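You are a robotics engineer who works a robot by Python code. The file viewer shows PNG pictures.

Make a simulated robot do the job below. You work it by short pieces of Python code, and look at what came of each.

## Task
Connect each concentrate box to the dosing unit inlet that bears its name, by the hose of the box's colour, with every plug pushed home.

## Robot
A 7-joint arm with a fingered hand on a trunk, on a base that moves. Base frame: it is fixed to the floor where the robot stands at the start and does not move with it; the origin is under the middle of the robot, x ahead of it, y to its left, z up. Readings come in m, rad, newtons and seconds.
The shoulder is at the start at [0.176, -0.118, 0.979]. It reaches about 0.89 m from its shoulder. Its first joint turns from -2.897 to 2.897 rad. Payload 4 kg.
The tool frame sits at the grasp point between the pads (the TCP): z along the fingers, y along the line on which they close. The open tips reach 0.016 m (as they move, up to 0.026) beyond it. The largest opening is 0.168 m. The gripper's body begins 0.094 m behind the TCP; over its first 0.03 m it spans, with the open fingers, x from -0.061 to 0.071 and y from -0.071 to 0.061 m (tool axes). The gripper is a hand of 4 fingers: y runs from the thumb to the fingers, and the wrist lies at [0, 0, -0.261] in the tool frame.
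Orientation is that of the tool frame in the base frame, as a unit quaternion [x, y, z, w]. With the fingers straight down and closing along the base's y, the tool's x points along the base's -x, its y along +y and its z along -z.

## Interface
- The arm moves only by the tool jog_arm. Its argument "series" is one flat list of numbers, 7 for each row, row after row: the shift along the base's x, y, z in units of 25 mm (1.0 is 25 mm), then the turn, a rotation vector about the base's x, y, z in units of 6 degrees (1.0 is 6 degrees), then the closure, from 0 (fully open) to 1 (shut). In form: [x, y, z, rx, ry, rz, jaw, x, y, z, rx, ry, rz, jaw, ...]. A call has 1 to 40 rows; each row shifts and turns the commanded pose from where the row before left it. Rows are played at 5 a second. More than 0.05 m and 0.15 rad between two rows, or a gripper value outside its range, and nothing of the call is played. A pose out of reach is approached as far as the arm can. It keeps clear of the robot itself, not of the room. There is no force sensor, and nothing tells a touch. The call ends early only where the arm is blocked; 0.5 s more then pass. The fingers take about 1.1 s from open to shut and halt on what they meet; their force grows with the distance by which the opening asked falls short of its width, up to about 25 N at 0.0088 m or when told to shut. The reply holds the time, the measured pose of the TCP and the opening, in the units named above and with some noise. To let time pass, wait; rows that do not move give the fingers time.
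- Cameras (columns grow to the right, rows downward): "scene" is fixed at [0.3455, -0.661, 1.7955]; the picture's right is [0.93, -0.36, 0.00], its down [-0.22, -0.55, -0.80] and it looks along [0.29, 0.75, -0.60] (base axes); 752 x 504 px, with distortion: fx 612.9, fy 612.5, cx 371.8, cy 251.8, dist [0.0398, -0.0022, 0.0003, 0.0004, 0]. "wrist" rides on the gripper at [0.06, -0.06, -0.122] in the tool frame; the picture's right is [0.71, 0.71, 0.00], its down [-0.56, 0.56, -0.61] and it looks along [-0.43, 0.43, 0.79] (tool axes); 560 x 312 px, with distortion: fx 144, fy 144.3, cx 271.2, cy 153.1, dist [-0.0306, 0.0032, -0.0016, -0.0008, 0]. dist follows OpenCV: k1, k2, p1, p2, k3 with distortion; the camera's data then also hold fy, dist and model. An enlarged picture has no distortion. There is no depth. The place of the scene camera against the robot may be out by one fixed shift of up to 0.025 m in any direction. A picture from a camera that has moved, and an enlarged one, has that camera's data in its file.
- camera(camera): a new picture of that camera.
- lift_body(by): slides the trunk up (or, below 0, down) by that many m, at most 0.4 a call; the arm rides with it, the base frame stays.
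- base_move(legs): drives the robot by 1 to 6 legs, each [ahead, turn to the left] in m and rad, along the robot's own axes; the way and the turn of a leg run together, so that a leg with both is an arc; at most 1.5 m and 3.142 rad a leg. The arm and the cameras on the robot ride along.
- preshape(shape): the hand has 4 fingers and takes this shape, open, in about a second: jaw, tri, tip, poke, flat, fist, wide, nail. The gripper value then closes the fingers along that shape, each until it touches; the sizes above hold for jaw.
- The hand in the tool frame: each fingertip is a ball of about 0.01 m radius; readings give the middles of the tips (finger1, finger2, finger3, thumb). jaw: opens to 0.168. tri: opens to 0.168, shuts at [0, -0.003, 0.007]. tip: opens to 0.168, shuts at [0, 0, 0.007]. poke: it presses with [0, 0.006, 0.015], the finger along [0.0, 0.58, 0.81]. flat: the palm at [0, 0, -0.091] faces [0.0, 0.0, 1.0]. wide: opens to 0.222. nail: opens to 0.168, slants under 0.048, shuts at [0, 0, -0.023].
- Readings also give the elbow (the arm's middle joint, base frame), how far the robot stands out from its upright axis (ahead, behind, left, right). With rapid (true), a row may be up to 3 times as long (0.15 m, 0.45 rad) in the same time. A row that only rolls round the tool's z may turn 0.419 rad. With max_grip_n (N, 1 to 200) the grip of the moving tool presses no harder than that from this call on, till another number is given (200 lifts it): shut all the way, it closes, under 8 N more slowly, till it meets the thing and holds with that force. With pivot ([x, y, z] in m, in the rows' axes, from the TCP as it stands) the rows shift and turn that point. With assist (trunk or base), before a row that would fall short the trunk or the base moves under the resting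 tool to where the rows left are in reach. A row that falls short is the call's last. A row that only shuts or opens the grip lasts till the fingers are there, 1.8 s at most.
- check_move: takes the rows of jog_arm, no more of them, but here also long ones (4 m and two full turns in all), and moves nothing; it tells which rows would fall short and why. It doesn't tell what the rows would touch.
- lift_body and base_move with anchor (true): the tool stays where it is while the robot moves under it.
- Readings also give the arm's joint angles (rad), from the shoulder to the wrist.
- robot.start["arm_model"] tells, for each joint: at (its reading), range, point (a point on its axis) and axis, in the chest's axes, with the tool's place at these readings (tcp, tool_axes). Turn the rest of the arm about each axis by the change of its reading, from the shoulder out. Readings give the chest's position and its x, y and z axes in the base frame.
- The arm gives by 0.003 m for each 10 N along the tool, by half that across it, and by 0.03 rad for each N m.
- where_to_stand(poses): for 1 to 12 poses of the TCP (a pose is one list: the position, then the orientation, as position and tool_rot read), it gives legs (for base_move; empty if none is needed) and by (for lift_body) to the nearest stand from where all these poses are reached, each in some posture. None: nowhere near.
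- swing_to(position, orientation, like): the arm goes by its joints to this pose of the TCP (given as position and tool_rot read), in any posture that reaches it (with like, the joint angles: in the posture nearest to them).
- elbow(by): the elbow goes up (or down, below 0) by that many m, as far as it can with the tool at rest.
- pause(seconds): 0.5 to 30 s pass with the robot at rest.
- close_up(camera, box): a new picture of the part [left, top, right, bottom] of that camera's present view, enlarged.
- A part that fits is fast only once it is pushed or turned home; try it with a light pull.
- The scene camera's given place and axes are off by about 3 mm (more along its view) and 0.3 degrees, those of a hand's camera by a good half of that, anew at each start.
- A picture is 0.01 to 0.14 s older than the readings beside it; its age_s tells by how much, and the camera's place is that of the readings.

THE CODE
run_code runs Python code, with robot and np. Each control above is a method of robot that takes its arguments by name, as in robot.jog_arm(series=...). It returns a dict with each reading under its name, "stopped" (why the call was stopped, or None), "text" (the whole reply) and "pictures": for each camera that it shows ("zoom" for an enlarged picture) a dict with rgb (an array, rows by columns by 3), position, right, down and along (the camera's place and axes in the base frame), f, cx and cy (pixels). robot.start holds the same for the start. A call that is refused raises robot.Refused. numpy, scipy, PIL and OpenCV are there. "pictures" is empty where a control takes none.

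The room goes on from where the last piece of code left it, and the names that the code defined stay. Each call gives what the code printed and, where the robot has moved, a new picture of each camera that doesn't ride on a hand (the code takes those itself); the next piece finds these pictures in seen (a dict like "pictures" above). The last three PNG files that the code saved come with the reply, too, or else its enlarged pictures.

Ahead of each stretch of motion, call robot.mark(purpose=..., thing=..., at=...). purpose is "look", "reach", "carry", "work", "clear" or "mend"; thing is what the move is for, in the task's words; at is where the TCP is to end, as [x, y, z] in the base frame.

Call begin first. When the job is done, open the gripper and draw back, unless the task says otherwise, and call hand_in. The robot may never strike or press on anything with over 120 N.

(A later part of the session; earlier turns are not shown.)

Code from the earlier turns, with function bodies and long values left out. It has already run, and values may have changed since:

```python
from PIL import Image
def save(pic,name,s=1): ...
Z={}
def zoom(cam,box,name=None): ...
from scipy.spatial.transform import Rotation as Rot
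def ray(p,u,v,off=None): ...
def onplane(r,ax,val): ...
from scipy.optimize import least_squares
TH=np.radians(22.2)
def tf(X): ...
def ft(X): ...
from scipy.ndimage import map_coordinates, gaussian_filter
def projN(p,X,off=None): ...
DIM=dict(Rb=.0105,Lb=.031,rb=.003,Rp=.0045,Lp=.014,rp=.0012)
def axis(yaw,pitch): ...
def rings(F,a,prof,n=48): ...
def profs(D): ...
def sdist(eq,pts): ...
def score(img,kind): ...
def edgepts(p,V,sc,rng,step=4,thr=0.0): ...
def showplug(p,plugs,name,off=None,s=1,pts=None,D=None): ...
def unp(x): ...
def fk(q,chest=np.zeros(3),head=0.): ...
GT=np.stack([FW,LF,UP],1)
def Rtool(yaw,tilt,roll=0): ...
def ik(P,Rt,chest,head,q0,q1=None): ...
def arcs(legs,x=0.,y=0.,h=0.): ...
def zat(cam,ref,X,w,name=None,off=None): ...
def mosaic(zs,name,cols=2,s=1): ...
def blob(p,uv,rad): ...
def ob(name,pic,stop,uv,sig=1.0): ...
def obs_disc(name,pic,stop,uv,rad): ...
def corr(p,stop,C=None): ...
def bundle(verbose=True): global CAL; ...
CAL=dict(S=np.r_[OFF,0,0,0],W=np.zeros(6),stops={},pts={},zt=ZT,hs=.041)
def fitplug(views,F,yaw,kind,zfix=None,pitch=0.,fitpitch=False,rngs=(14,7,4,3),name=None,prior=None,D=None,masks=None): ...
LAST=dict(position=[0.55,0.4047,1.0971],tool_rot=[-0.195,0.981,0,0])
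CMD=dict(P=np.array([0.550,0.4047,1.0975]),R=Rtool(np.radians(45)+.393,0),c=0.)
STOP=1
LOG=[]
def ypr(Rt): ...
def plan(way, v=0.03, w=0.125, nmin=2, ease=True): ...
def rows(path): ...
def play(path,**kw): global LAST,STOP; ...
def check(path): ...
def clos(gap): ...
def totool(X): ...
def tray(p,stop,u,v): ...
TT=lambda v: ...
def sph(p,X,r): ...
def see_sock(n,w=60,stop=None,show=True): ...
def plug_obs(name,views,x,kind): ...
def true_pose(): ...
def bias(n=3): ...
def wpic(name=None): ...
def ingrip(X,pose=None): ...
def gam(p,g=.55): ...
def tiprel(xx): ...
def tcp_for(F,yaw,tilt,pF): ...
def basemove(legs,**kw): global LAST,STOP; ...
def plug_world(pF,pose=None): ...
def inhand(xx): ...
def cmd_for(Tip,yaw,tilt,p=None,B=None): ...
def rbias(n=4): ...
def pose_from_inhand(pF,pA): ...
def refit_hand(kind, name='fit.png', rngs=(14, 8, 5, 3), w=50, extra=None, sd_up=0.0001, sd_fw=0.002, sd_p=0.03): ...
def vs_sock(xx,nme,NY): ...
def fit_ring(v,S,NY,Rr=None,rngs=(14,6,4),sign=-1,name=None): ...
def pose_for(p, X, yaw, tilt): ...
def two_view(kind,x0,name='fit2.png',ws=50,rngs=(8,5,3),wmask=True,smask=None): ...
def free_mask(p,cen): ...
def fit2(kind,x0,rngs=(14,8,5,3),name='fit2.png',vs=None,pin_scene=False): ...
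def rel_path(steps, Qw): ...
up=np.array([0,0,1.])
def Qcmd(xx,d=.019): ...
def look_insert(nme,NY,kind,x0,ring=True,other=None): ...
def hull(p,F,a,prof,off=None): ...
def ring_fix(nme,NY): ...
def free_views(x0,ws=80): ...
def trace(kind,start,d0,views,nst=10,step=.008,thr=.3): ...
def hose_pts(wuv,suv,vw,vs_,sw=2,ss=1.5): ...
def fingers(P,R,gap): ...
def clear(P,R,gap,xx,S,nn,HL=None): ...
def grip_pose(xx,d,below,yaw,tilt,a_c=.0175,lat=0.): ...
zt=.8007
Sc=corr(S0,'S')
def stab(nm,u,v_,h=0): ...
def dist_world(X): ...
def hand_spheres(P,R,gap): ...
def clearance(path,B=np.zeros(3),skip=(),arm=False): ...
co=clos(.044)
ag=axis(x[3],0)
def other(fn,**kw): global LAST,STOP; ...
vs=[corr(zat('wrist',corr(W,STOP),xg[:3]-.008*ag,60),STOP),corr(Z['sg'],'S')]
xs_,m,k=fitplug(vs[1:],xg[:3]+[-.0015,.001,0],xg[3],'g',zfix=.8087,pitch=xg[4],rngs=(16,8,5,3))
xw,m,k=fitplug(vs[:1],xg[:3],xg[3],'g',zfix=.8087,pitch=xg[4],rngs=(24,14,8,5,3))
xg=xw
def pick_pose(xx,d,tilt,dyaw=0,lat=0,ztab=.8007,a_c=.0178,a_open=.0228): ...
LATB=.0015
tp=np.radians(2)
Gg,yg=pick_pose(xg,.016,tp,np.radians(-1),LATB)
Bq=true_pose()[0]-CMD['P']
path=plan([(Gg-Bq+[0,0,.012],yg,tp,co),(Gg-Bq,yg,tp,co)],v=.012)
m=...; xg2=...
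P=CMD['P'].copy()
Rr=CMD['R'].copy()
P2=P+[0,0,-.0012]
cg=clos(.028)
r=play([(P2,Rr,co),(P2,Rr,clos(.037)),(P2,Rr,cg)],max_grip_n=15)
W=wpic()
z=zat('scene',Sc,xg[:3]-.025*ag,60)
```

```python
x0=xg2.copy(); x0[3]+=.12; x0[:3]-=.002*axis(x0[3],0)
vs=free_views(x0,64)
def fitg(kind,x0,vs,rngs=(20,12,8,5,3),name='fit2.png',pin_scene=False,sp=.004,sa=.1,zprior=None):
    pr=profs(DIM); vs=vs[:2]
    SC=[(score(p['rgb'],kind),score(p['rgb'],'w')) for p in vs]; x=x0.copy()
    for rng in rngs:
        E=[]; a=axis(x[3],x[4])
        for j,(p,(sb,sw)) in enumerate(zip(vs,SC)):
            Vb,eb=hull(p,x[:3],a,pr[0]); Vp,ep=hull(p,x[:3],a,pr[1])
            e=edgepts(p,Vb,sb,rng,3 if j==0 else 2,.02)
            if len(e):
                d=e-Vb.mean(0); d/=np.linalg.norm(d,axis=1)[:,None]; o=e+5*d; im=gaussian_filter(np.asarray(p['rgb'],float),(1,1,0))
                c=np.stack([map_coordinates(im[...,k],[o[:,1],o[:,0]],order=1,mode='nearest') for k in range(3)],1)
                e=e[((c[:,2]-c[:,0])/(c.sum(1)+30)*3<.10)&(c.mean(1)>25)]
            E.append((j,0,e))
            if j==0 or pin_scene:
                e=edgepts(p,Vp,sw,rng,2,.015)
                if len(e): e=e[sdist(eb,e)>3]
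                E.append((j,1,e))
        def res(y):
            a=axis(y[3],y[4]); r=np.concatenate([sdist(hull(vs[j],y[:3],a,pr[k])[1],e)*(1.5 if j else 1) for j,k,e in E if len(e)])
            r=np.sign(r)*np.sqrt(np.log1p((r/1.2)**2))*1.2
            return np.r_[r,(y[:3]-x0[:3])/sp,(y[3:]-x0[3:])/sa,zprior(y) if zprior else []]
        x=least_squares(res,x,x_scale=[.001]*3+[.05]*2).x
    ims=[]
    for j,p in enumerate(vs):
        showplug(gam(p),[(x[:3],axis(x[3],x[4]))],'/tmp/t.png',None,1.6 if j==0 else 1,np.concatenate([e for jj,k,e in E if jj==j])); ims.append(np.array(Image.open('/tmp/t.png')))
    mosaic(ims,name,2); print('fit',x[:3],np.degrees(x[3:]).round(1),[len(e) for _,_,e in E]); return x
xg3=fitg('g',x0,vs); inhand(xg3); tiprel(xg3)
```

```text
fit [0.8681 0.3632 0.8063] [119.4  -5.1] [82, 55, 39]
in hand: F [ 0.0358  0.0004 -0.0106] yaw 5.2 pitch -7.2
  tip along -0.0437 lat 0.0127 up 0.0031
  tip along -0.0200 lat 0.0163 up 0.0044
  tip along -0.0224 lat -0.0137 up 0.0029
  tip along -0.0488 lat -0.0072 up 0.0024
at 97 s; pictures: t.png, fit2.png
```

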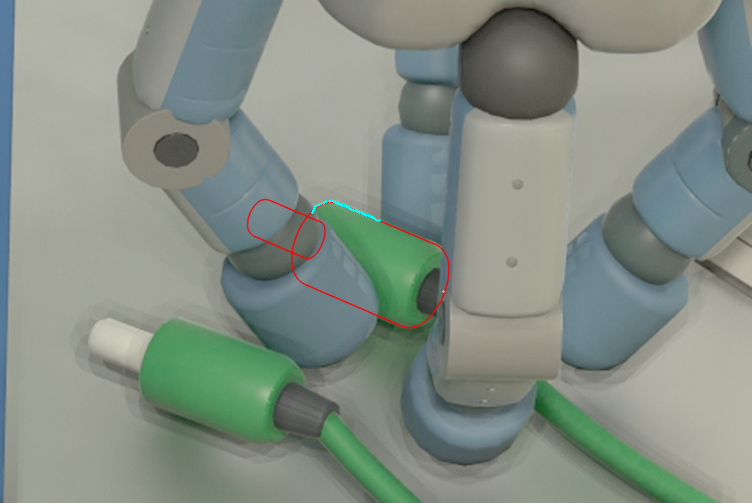

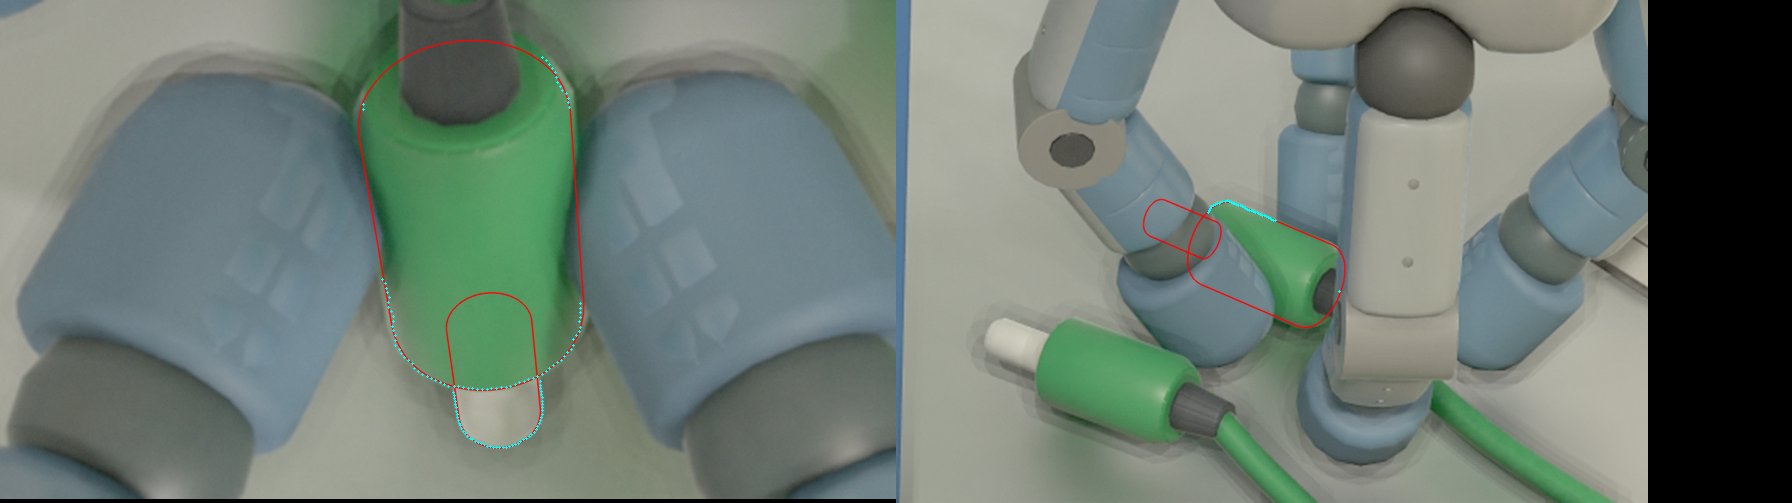

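```python
pF=np.array([.0356,-.0010,-.0100]); pA=axis(np.radians(5),np.radians(-7)); pT=pF+pA*DIM['Lp']
SI=CAL['pts']['Fin']; dI=CAL['pts']['Fin']-CAL['pts']['Lin']; NI=np.arctan2(-dI[0],dI[1]); print(np.degrees(NI)); nI=axis(NI,0)
Bq=np.mean([l[3]-l[1] for l in LOG[-4:]],0); print(Bq)
yw=NI-np.radians(2.5); tl=np.radians(11)
Ppre=cmd_for(SI-.02*nI,yw,tl,B=Bq); print(tf(Ppre))
robot.mark(purpose='carry',thing='plug of the green hose to the FLOOR inlet',at=[float(v) for v in Ppre+Bq])
path=plan([(CMD['P']+[0,0,.022]+.008*axis(yg,0),yg,np.radians(2),cg),(ft([.952,.065,.862]),TH+np.radians(65),np.radians(4),cg),(ft([.958,.138,.858]),TH+np.radians(20),np.radians(8),cg),(Ppre,yw,tl,cg)],v=.018,w=.11)
clearance(path,Bq,arm=True); check(path)
```

```text
22.05819343432481
[-0.0022 -0.0007 -0.0002]
[0.9763 0.1685 0.8473]
clear mm: {'blue': (2, 'cam', 13), 'green': (10, 'mid', 18), 'du': (22, 'mid', 18), 'sign': (30, 'mid', 0), 'table': (6, 'tip', 0)} [-0.62  0.72  0.93  1.06 -0.02  0.96 -0.82]
19 rows: every row is in reach
fingertips at the last pose, as now bent (base frame): [[0.819, 0.535, 0.837], [0.85, 0.546, 0.844], [0.862, 0.514, 0.844], [0.83, 0.503, 0.837]]
at 97 s; pictures: scene
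```

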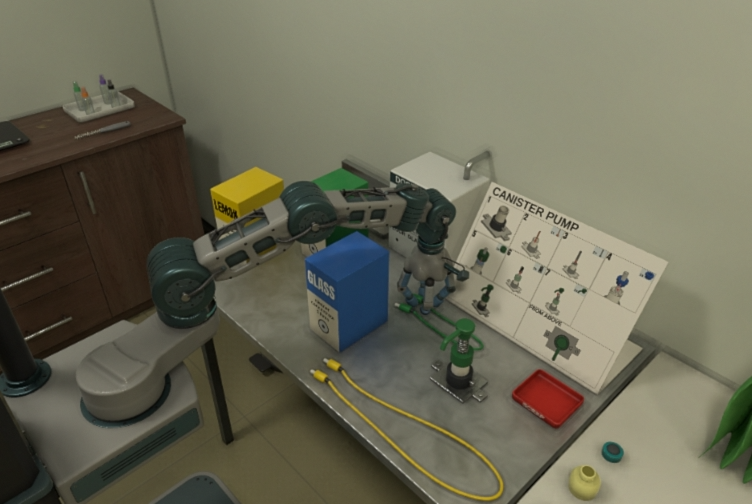

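```python
path=plan([(CMD['P']+[0,0,.022]+.008*axis(yg,0),yg,np.radians(2),cg),(ft([.958,.07,.862]),TH+np.radians(68),np.radians(2),cg),(ft([.966,.145,.858]),TH+np.radians(22),np.radians(2),cg),(Ppre,yw,tl,cg)],v=.018,w=.11)
clearance(path,Bq,arm=True)
r=play(path); print('elbow',tf(r['elbow']))
W=wpic(); save(gam(W,.7),'w.png',2)
z,c,im=see_sock('Fin',70); cand=(z,c); save(gam({'rgb':im}),'z.png',2)
z=zat('scene',Sc,SI-.07*nI,150); save(gam(z,.7),'z2.png',1.5)
```

```text
clear mm: {'blue': (23, 'cam', 13), 'green': (10, 'mid', 19), 'du': (13, 'mid', 11), 'sign': (30, 'mid', 0), 'table': (6, 'tip', 0)} [-0.66  0.77  0.96  1.02 -0.02  0.98 -0.83]
stop 20 t 101.7 stopped None pos [0.8398 0.5242 0.8466] err mm [-0.4 -0.7 -0.7] rot err [-0.0013 -0.0057 -0.0043] gap 0.029
  q [-0.637, 0.73, 0.941, 1.042, -0.005, 0.963, -0.82] chest [0.1628, 0.1941, 1.0593] tips [[0.0239, 0.0002, 0.0064], [-0.0002, 0.0228, 0.0058], [-0.023, -0.0004, 0.0068], [0.0, -0.0234, 0.0056]]
elbow [0.6472 0.1951 1.1848]
Fin pred [275.5 152.4] seen [269.2 150.4] area 1874 rad 28.4
at 102 s; pictures: scene, w.png, z.png, z2.png
```

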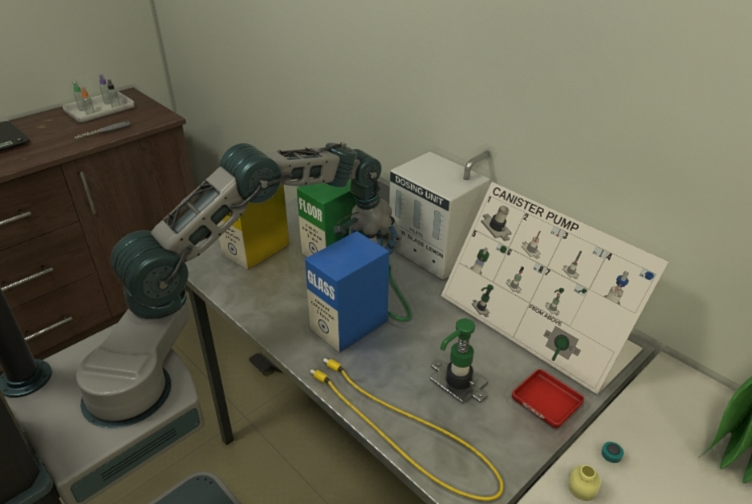

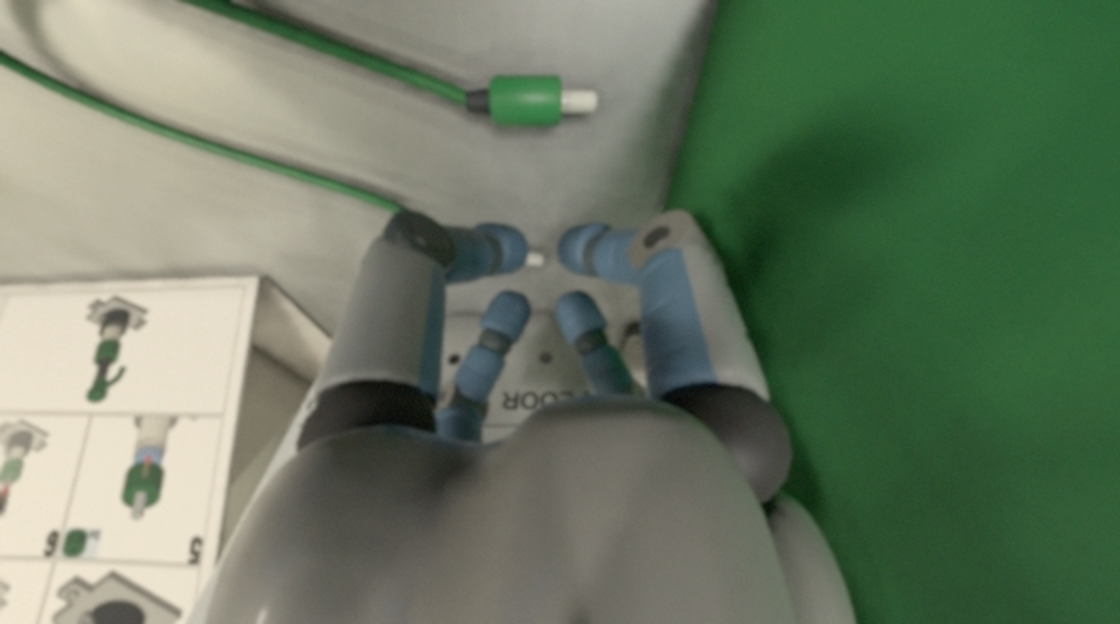

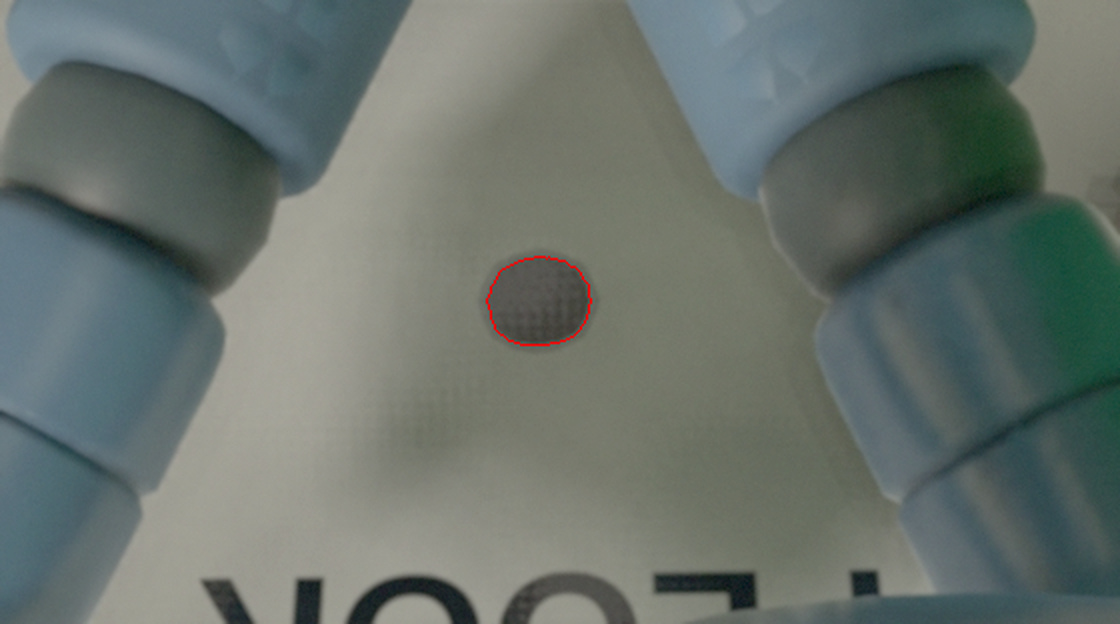

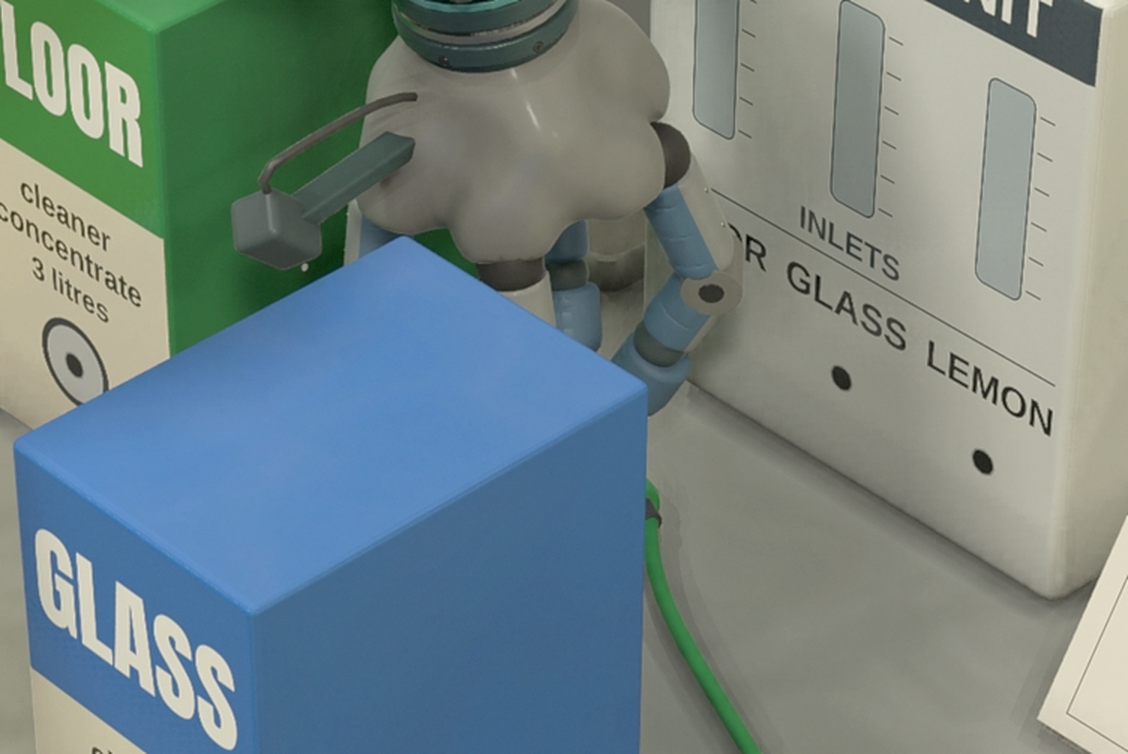

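```python
ob('Fin',cand[0],STOP,cand[1],.7)
z,c,im=see_sock('Gin',50); ob('Gin',z,STOP,c,.7); bundle()
Wc=corr(W,STOP)
def wtab(u,v,h=.0088,s=2): return onplane(ray(Wc,u/s,v/s),2,zt+h)
A,B=wtab(560,101),wtab(490,100)
v=corr(zat('wrist',Wc,(A+B)/2,90),STOP)
xg1=fitg('g',np.r_[A,np.arctan2(*(A-B)[[1,0]]),0],[v],zprior=lambda y:[(y[2]-zt-.0088)/.0002]); print('g1',tf(xg1[:3]),np.degrees(xg1[3]-TH))
print('g2 tip',tf(wtab(545,260)),'hose',[tf(wtab(*uv,h=.008)).round(3) for uv in [(395,205),(300,172),(150,125),(0,55)]])
print('g1 hose',[tf(wtab(*uv,h=.004)).round(3) for uv in [(465,98),(350,52),(190,0)]])
Z['s20']=zoom('scene',[370,250,440,335]); save(gam(Z['s20'],.7),'z2.png',1.5)
print('green box side',tf(wtab(715,2,0)),tf(wtab(668,205,0)))
```

```text
Gin pred [277.8 153.8] seen [270.8 150.6] area 3449 rad 38.8
S [ 0.0139  0.0019 -0.0126 -0.     -0.002   0.0003] W [-0.0007  0.0004  0.0006  0.0008 -0.0007 -0.0011] zt 0.8011 +- 0.0013 hs 0.0438 +- 0.0006 cost 12.8
Gbox [0.6216 0.3021 0.845 ] [0.6897 0.0448 0.845 ]
Lbox [0.4908 0.6634 0.8449] [0.7051 0.4287 0.8449]
Fbox [0.6853 0.5903 0.8449] [0.8576 0.2875 0.8449]
Fin [0.9044 0.5483 0.845 ] [1.0446 0.1659 0.845 ]
Gin [0.9288 0.4881 0.8448] [1.0444 0.101  0.8448]
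Lin [0.9532 0.4276 0.8449] [1.0441 0.0357 0.8449]
[]
fit [0.7684 0.506  0.8102] [109.2   0.1] [216, 127]
g1 [0.9026 0.1782 0.8102] 87.02379120197446
g2 tip [0.9863 0.1682 0.8095] hose [array([0.945, 0.089, 0.809]), array([0.925, 0.049, 0.809]), array([ 0.9  , -0.006,  0.809]), array([ 0.874, -0.04 ,  0.809])]
g1 hose [array([0.901, 0.138, 0.805]), array([0.883, 0.097, 0.805]), array([0.865, 0.047, 0.805])]
green box side [0.8762 0.2347 0.8007] [0.9568 0.2389 0.8007]
at 102 s; pictures: t.png, fit2.png, z2.png
```

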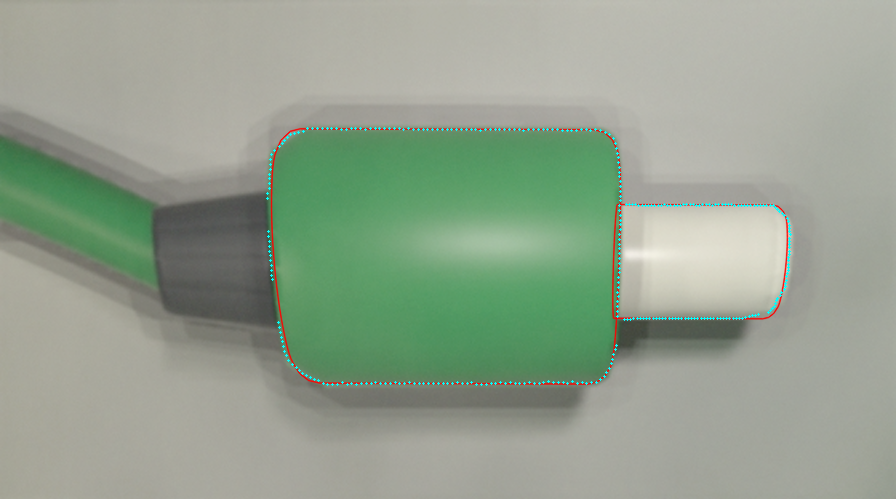

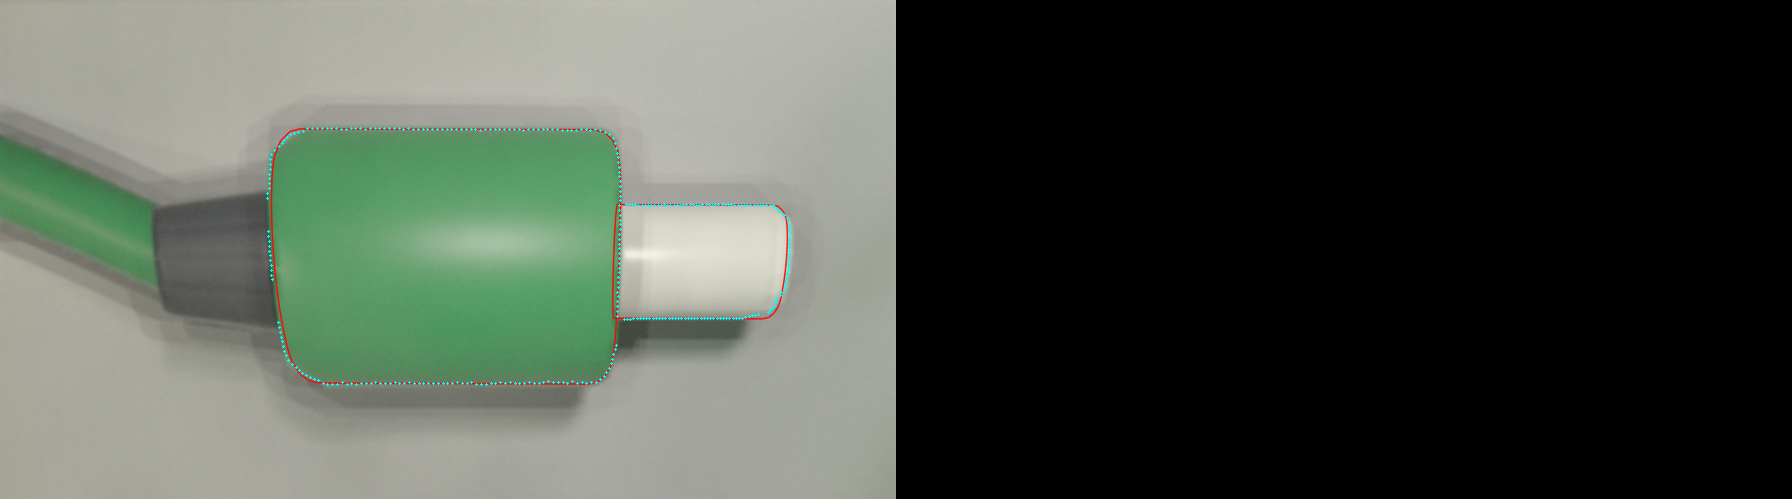

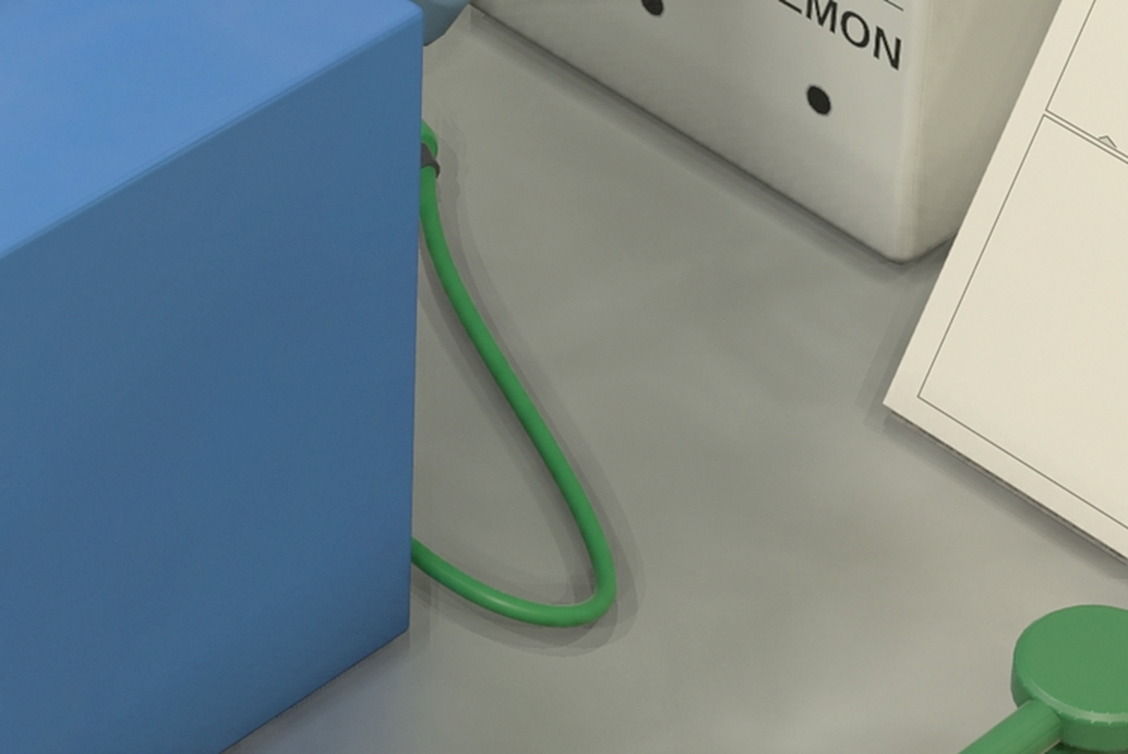

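```python
yg=TH+np.radians(66); Tip=ft([.9863,.1682,.808]); Fg=Tip-.0135*axis(yg,0)
Gg,_=pick_pose(np.r_[Fg,yg,0],.016,np.radians(2),0,LATB)
robot.mark(purpose='mend',thing='plug of the green hose',at=[float(v) for v in Gg])
path=plan([(ft([.960,.145,.852]),TH+np.radians(25),np.radians(3),co),(Gg-Bq+[0,0,.03]-.003*nI,yg,np.radians(2),co)],v=.015,w=.12)
clearance(path,Bq,arm=True); r=play(path); print(tf(r['elbow']))
W=wpic(); Wc=corr(W,STOP); save(gam(W,.7),'w.png',2)
v=corr(zat('wrist',Wc,Fg-.012*axis(yg,0),90),STOP); save(gam(v),'z.png',2)
```

```text
clear mm: {'blue': (17, 'cam', 4), 'green': (16, 'mid', 0), 'du': (10, 'mid', 11), 'table': (26, 'tip', 0)} [-0.38  0.52  1.02  0.88 -0.1   1.23 -1.98]
stop 21 t 104.5 stopped None pos [0.8462 0.4797 0.8483] err mm [ 0.1 -0.9  0.3] rot err [ 0.0071 -0.0017  0.0003] gap 0.0438
  q [-0.368, 0.51, 1.021, 0.874, -0.119, 1.229, -1.963] chest [0.1628, 0.1939, 1.0598] tips [[0.031, -0.0002, 0.007], [-0.0001, 0.0309, 0.0074], [-0.0309, -0.0003, 0.0073], [-0.0002, -0.0316, 0.0069]]
[0.6768 0.1474 1.1659]
at 104 s; pictures: scene, w.png, z.png
```

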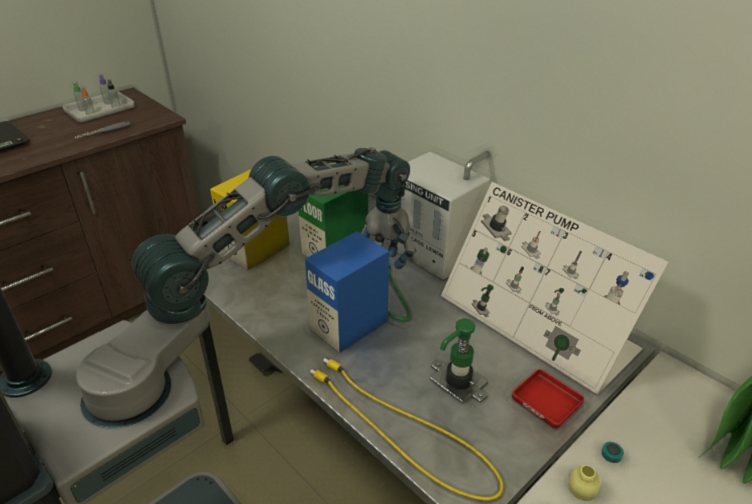

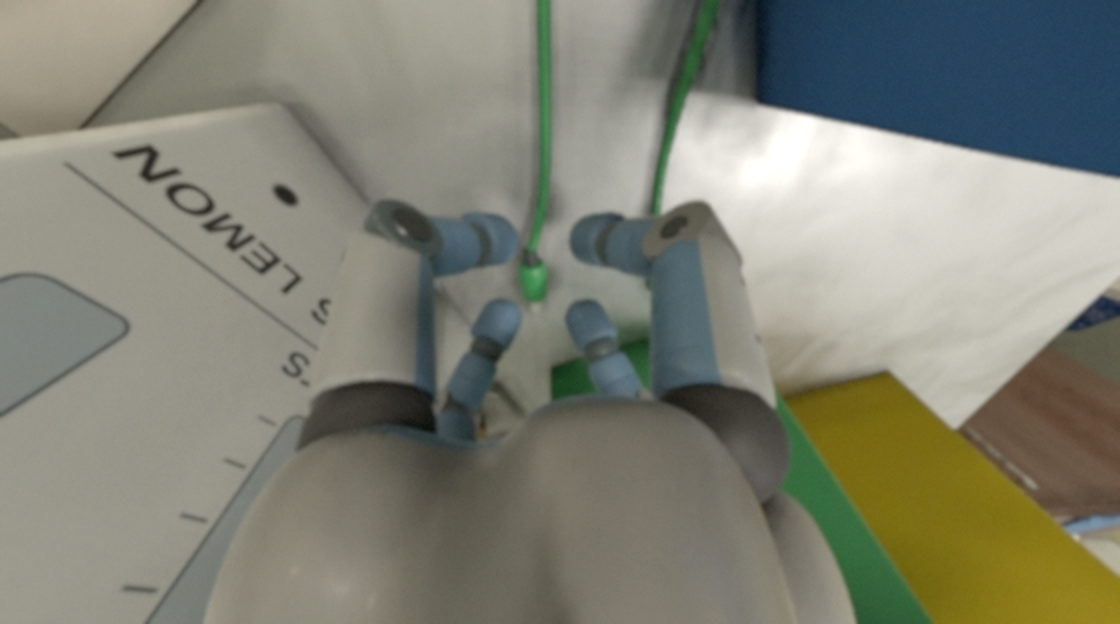

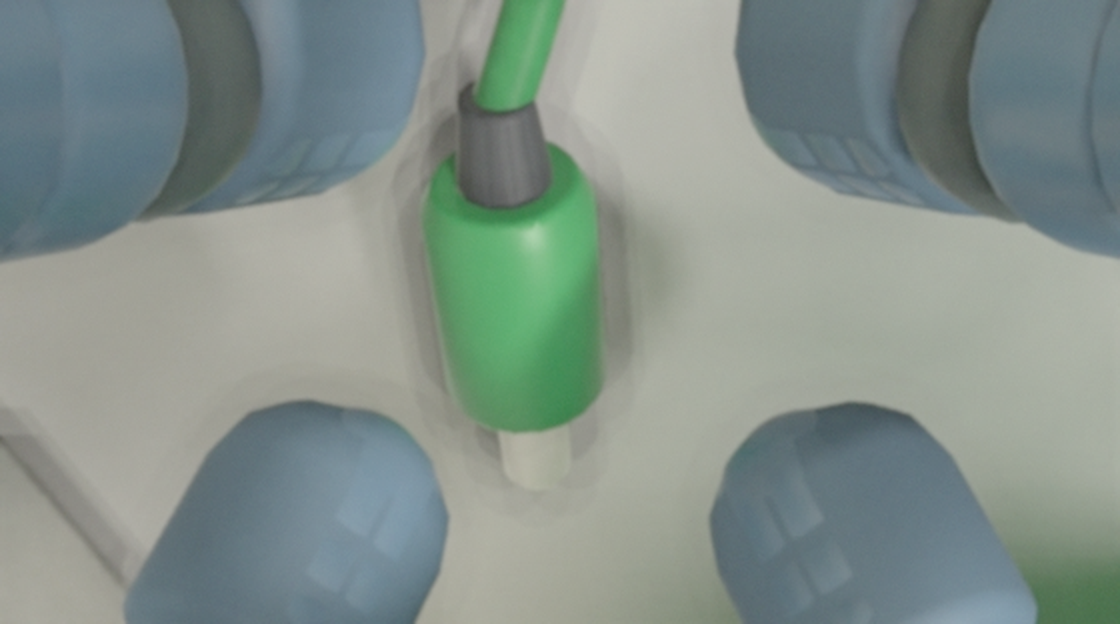

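```python
z,c,im=see_sock('Lin',70); ob('Lin',z,STOP,c,.7); bundle(False); Wc=corr(W,STOP)
def on_table(y): return [(y[2]-zt-.0088-(.026*np.sin(y[4]) if y[4]>0 else .002*np.sin(y[4])))/.00008]
v=corr(zat('wrist',Wc,Fg-.012*axis(yg,0),70),STOP)
A=wtab(535,293); x0=np.r_[A,yg+.05,-.05]
xg=fitg('g',x0,[v],rngs=(24,14,8,5,3),zprior=on_table,sp=.01); print(tf(xg[:3]),np.degrees(xg[3]-TH)); tiprel(xg)
for dy in (0,-3):
    Gg,yg=pick_pose(xg,.016,np.radians(3),np.radians(dy),LATB); clearance([(Gg,Rtool(yg,np.radians(3)),co)])
```

```text
Lin pred [285.9 157.1] seen [290.2 151.4] area 5275 rad 45.4
fit [0.8532 0.5112 0.8092] [91.7 -6.7] [153, 51]
[0.9831 0.1509 0.8092] 69.53881059432486
  tip along -0.0548 lat 0.0308 up 0.0251
  tip along -0.0114 lat 0.0281 up 0.0317
  tip along -0.0144 lat -0.0156 up 0.0315
  tip along -0.0577 lat -0.0134 up 0.0249
clear mm: {'blue': (58, 'mid', 0), 'green': (49, 'mid', 0), 'du': (5, 'mid', 0), 'table': (-2, 'tip', 0)} 
clear mm: {'blue': (56, 'mid', 0), 'green': (47, 'mid', 0), 'du': (5, 'mid', 0), 'table': (-2, 'tip', 0)}
at 104 s; pictures: t.png, fit2.png
```

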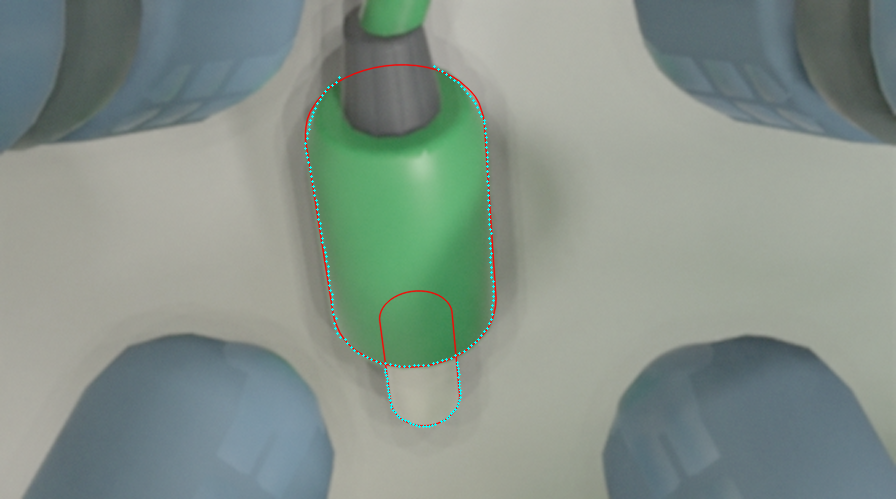

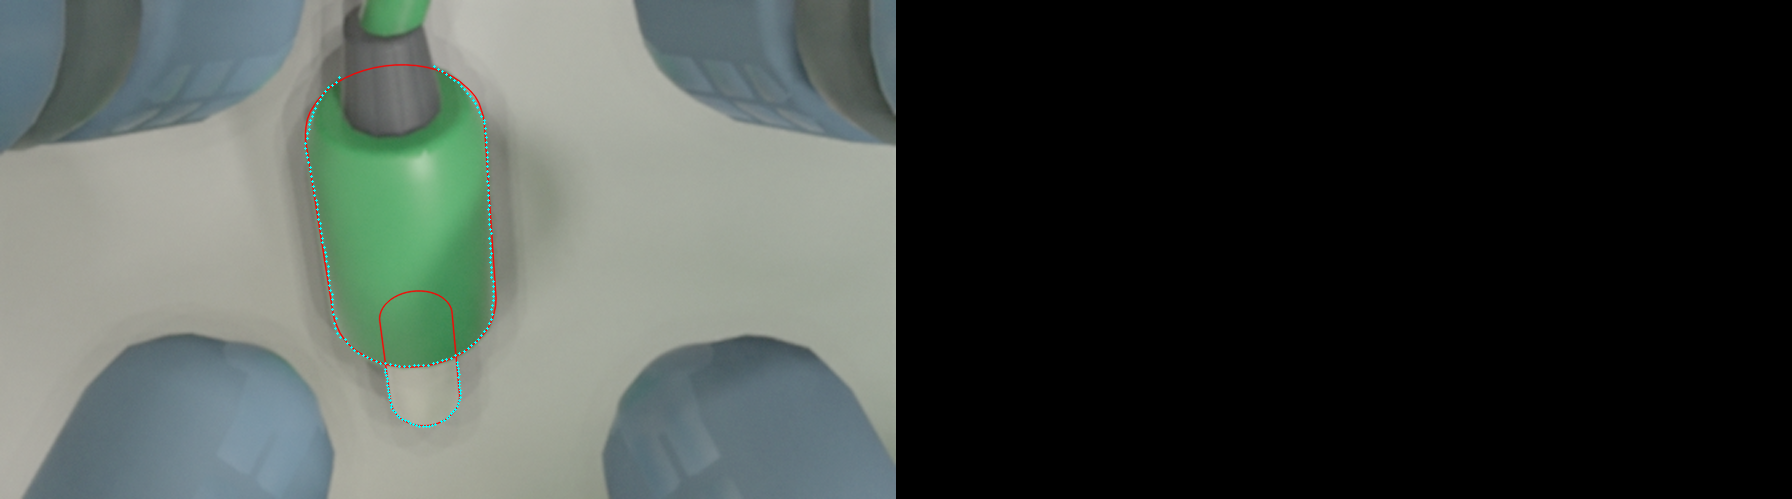

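```python
tp=np.radians(2); Gg,yg=pick_pose(xg,.0165,tp,0,LATB); Bq=true_pose()[0]-CMD['P']; print(Bq); Bq[2]=0; Gg[2]=.8166
robot.mark(purpose='reach',thing='plug of the green hose',at=[float(v) for v in Gg])
path=plan([(Gg-Bq+[0,0,.014],yg,tp,co),(Gg-Bq,yg,tp,co)],v=.012); r=play(path)
W=wpic(); ag=axis(yg,0); z1=zat('wrist',corr(W,STOP),xg[:3]-.025*ag,110)
xg2=fitg('g',xg,[corr(zat('wrist',corr(W,STOP),xg[:3]-.008*ag,64),STOP)],zprior=on_table); tiprel(xg2)
save(gam(z1),'z.png',1.5)
```

```text
[ 0.0003 -0.0007  0.0005]
stop 22 t 105.8 stopped None pos [0.8506 0.4751 0.8179] err mm [-1.8 -2.4  1.3] rot err [ 0.0045 -0.0014 -0.0057] gap 0.0443
  q [-0.372, 0.522, 1.098, 0.833, -0.105, 1.197, -2.044] chest [0.1625, 0.1936, 1.059] tips [[0.0306, 0.0001, 0.0061], [-0.0001, 0.0309, 0.0074], [-0.0309, -0.0003, 0.0073], [-0.0002, -0.0313, 0.0061]]
fit [0.8537 0.5119 0.8092] [91.7 -7.1] [179, 51]
  tip along -0.0576 lat 0.0260 up -0.0054
  tip along -0.0145 lat 0.0259 up 0.0003
  tip along -0.0151 lat -0.0180 up 0.0004
  tip along -0.0583 lat -0.0180 up -0.0055
at 106 s; pictures: scene, t.png, fit2.png, z.png
```

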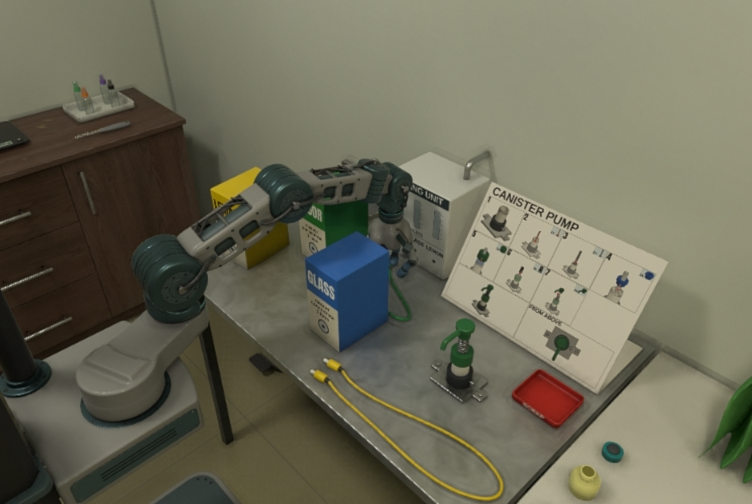

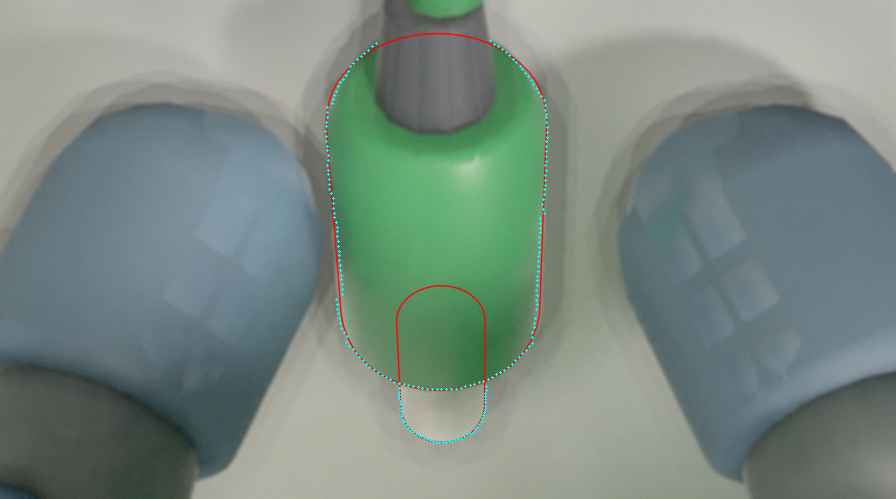

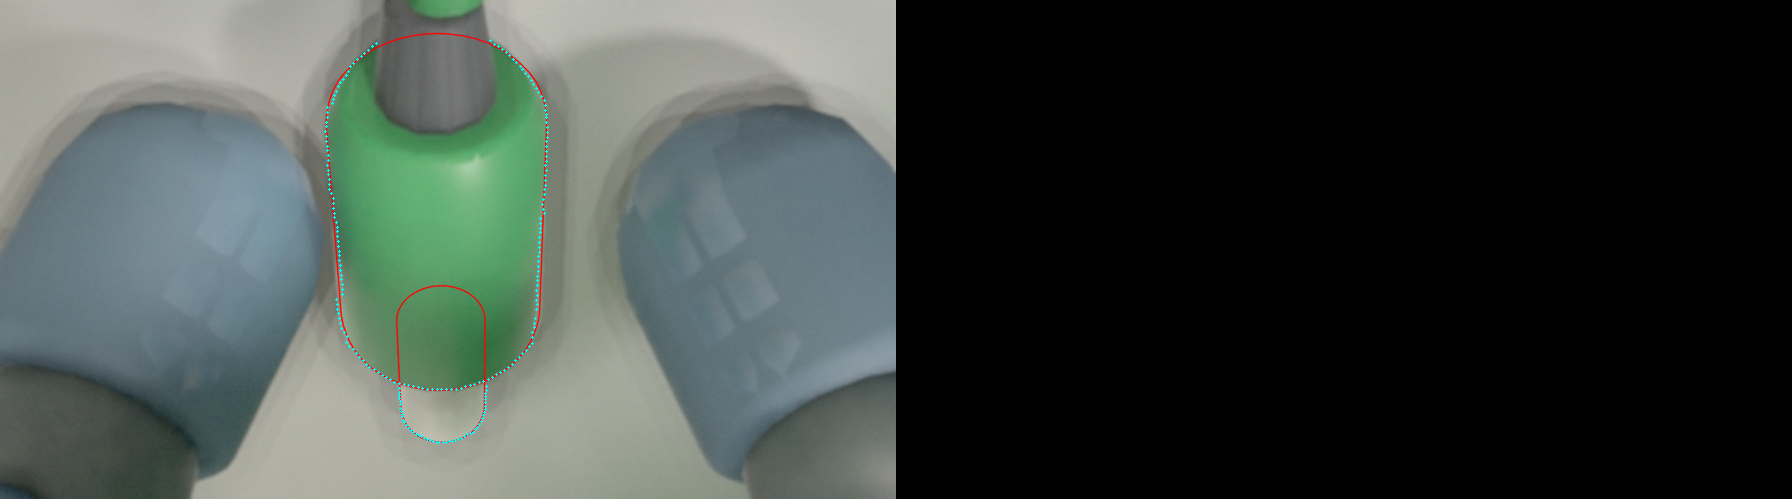

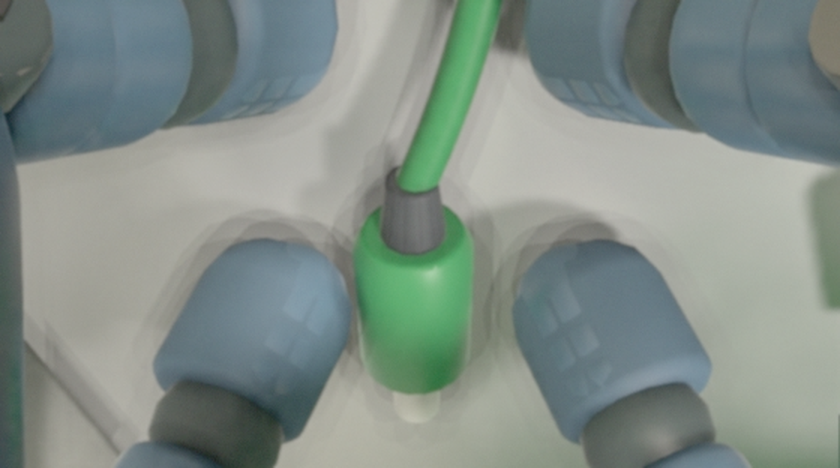

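```python
P=CMD['P'].copy(); Rr=CMD['R'].copy(); lg=axis(yg+np.pi/2,0); P2=P-.0022*lg+.001*ag+[0,0,.0007]; cl=clos(.029)
r=play([(P2,Rr,co),(P2,Rr,clos(.037)),(P2,Rr,cl)],max_grip_n=2)
W=wpic(); z1=zat('wrist',corr(W,STOP),xg[:3]-.025*ag,110)
xg3=fitg('g',xg2,[corr(zat('wrist',corr(W,STOP),xg[:3]-.008*ag,64),STOP)],zprior=on_table); tiprel(xg3); inhand(xg3)
save(gam(z1),'z.png',1.5)
```

```text
stop 23 t 107.0 stopped None pos [0.8542 0.477  0.8174] err mm [-0.4 -1.5  0.1] rot err [ 0.0053 -0.0032 -0.0058] gap 0.0407
  q [-0.36, 0.506, 1.108, 0.815, -0.106, 1.204, -2.039] chest [0.1627, 0.1937, 1.0589] tips [[0.0271, 0.0004, 0.0069], [-0.0003, 0.0265, 0.0051], [-0.0266, 0.0012, 0.0052], [0.0003, -0.0277, 0.0063]]
fit [0.8544 0.5124 0.8093] [92.3 -6.6] [154, 49]
  tip along -0.0534 lat 0.0213 up -0.0058
  tip along -0.0163 lat 0.0198 up 0.0018
  tip along -0.0161 lat -0.0167 up 0.0019
  tip along -0.0550 lat -0.0175 up -0.0053
in hand: F [ 0.0351 -0.001  -0.0095] yaw 0.9 pitch -8.9
at 108 s; pictures: scene, t.png, fit2.png, z.png
```

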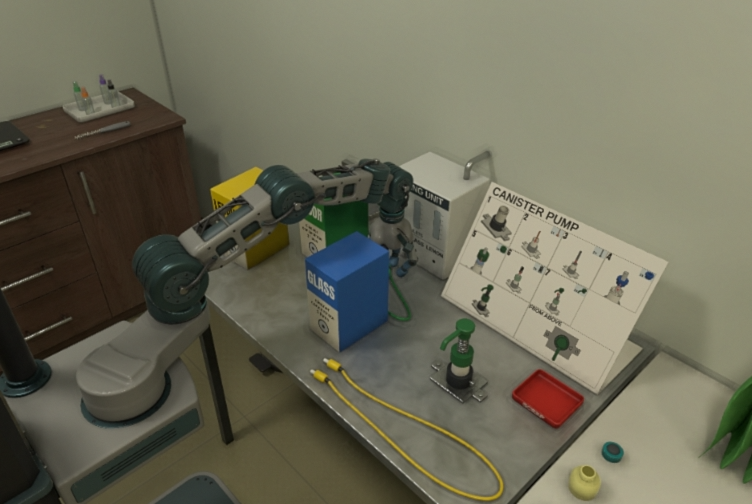

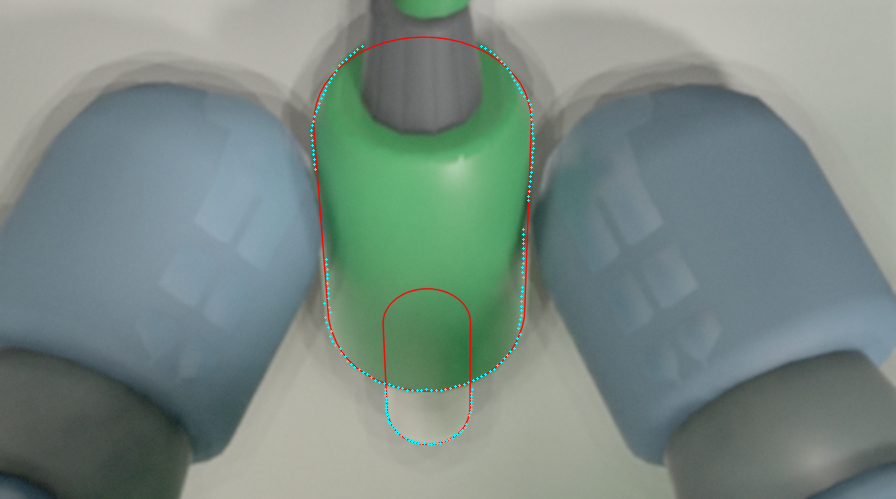

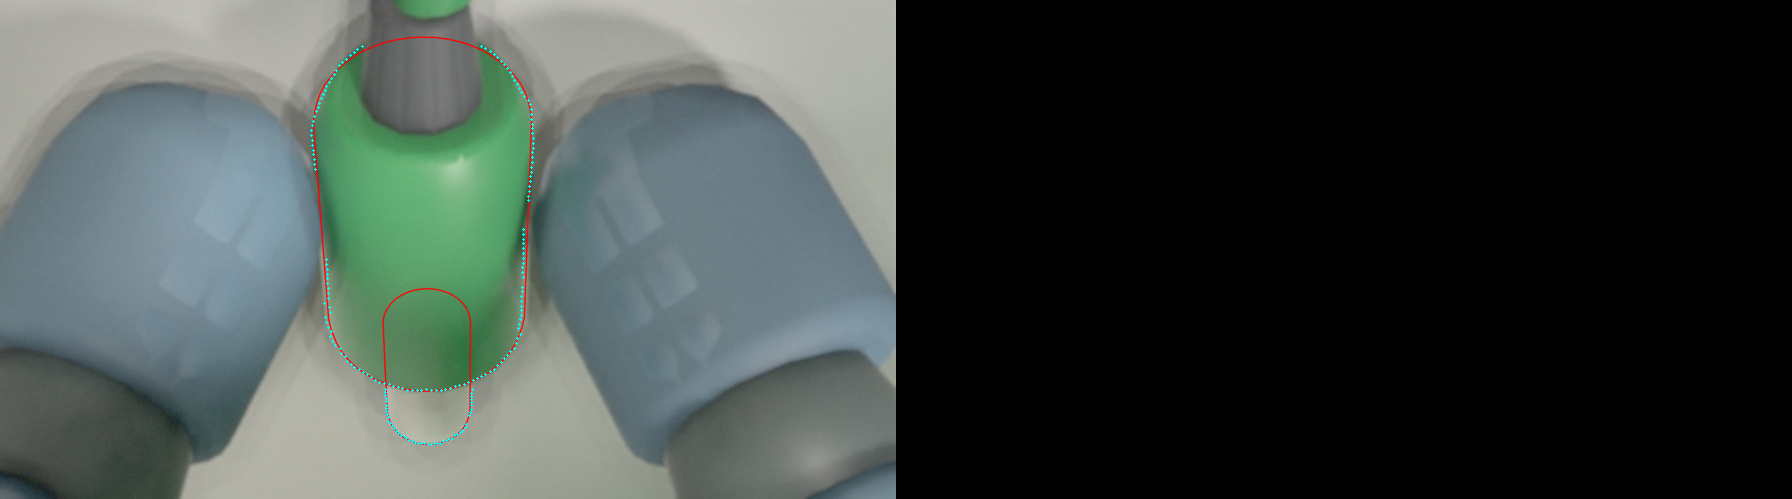

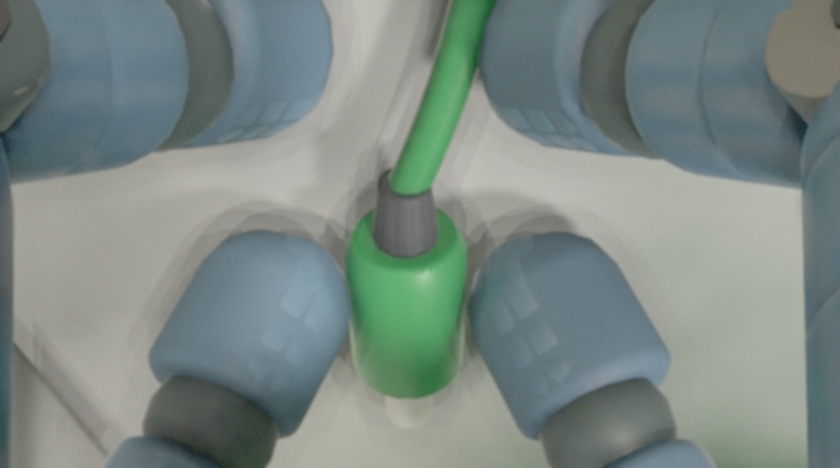

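```python
robot.mark(purpose='carry',thing='plug of the green hose',at=[float(v) for v in Ppre])
Rear=CMD['P']+CMD['R']@GT@np.array([-.019,0,-.0065])
path=rel_path([(up*u,np.radians(t),cl) for u,t in ((.0008,2),(.0012,2.5),(.0014,4),(.0015,7),(.0015,11),(.0015,15))],Rear)
clearance(path,Bq); r=play(path); Rear=Rear+up*.0015; print(tf(r['elbow']))
W=wpic(); z1=zat('wrist',corr(W,STOP),xg[:3]-.025*ag+[0,0,.008],110); save(gam(z1),'z.png',1.5)
pF,pA=np.array([.0351,-.001,-.0095]),axis(.016,np.radians(-11))
def hand_prior(Q0,d=.017,s=.0002):
    P,R=true_pose()
    return lambda y:[((GT.T@R.T@(y[:3]-d*axis(y[3],y[4])-P))[2]-Q0)/s]
x0=pose_from_inhand(pF,pA)
xg4=fitg('g',x0,[corr(zat('wrist',corr(W,STOP),x0[:3]-.008*ag,64),STOP)],zprior=hand_prior(-.0069)); tiprel(xg4); inhand(xg4)
```

```text
clear mm: {'blue': (60, 'mid', 5), 'green': (51, 'mid', 0), 'du': (4, 'mid', 0), 'table': (-2, 'tip', 0)} 
stop 24 t 110.0 stopped None pos [0.8548 0.4756 0.8229] err mm [ 0.2 -0.9  0.1] rot err [ 0.0009 -0.0031 -0.0053] gap 0.0335
  q [-0.271, 0.565, 1.07, 0.918, -0.567, 1.066, -1.777] chest [0.163, 0.1937, 1.0589] tips [[0.0232, -0.0002, 0.0059], [0.0003, 0.0245, 0.0065], [-0.0229, -0.0006, 0.0065], [-0.0008, -0.0242, 0.0059]]
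[0.6806 0.0908 1.1536]
fit [0.8585 0.5081 0.8222] [85.5  7.8] [35, 0]
  tip along -0.0496 lat 0.0157 up -0.0026
  tip along -0.0164 lat 0.0204 up 0.0011
  tip along -0.0142 lat -0.0137 up 0.0005
  tip along -0.0461 lat -0.0180 up -0.0030
in hand: F [ 0.0311 -0.0045 -0.0091] yaw -6.0 pitch -7.2
at 111 s; pictures: scene, z.png, t.png, fit2.png
```

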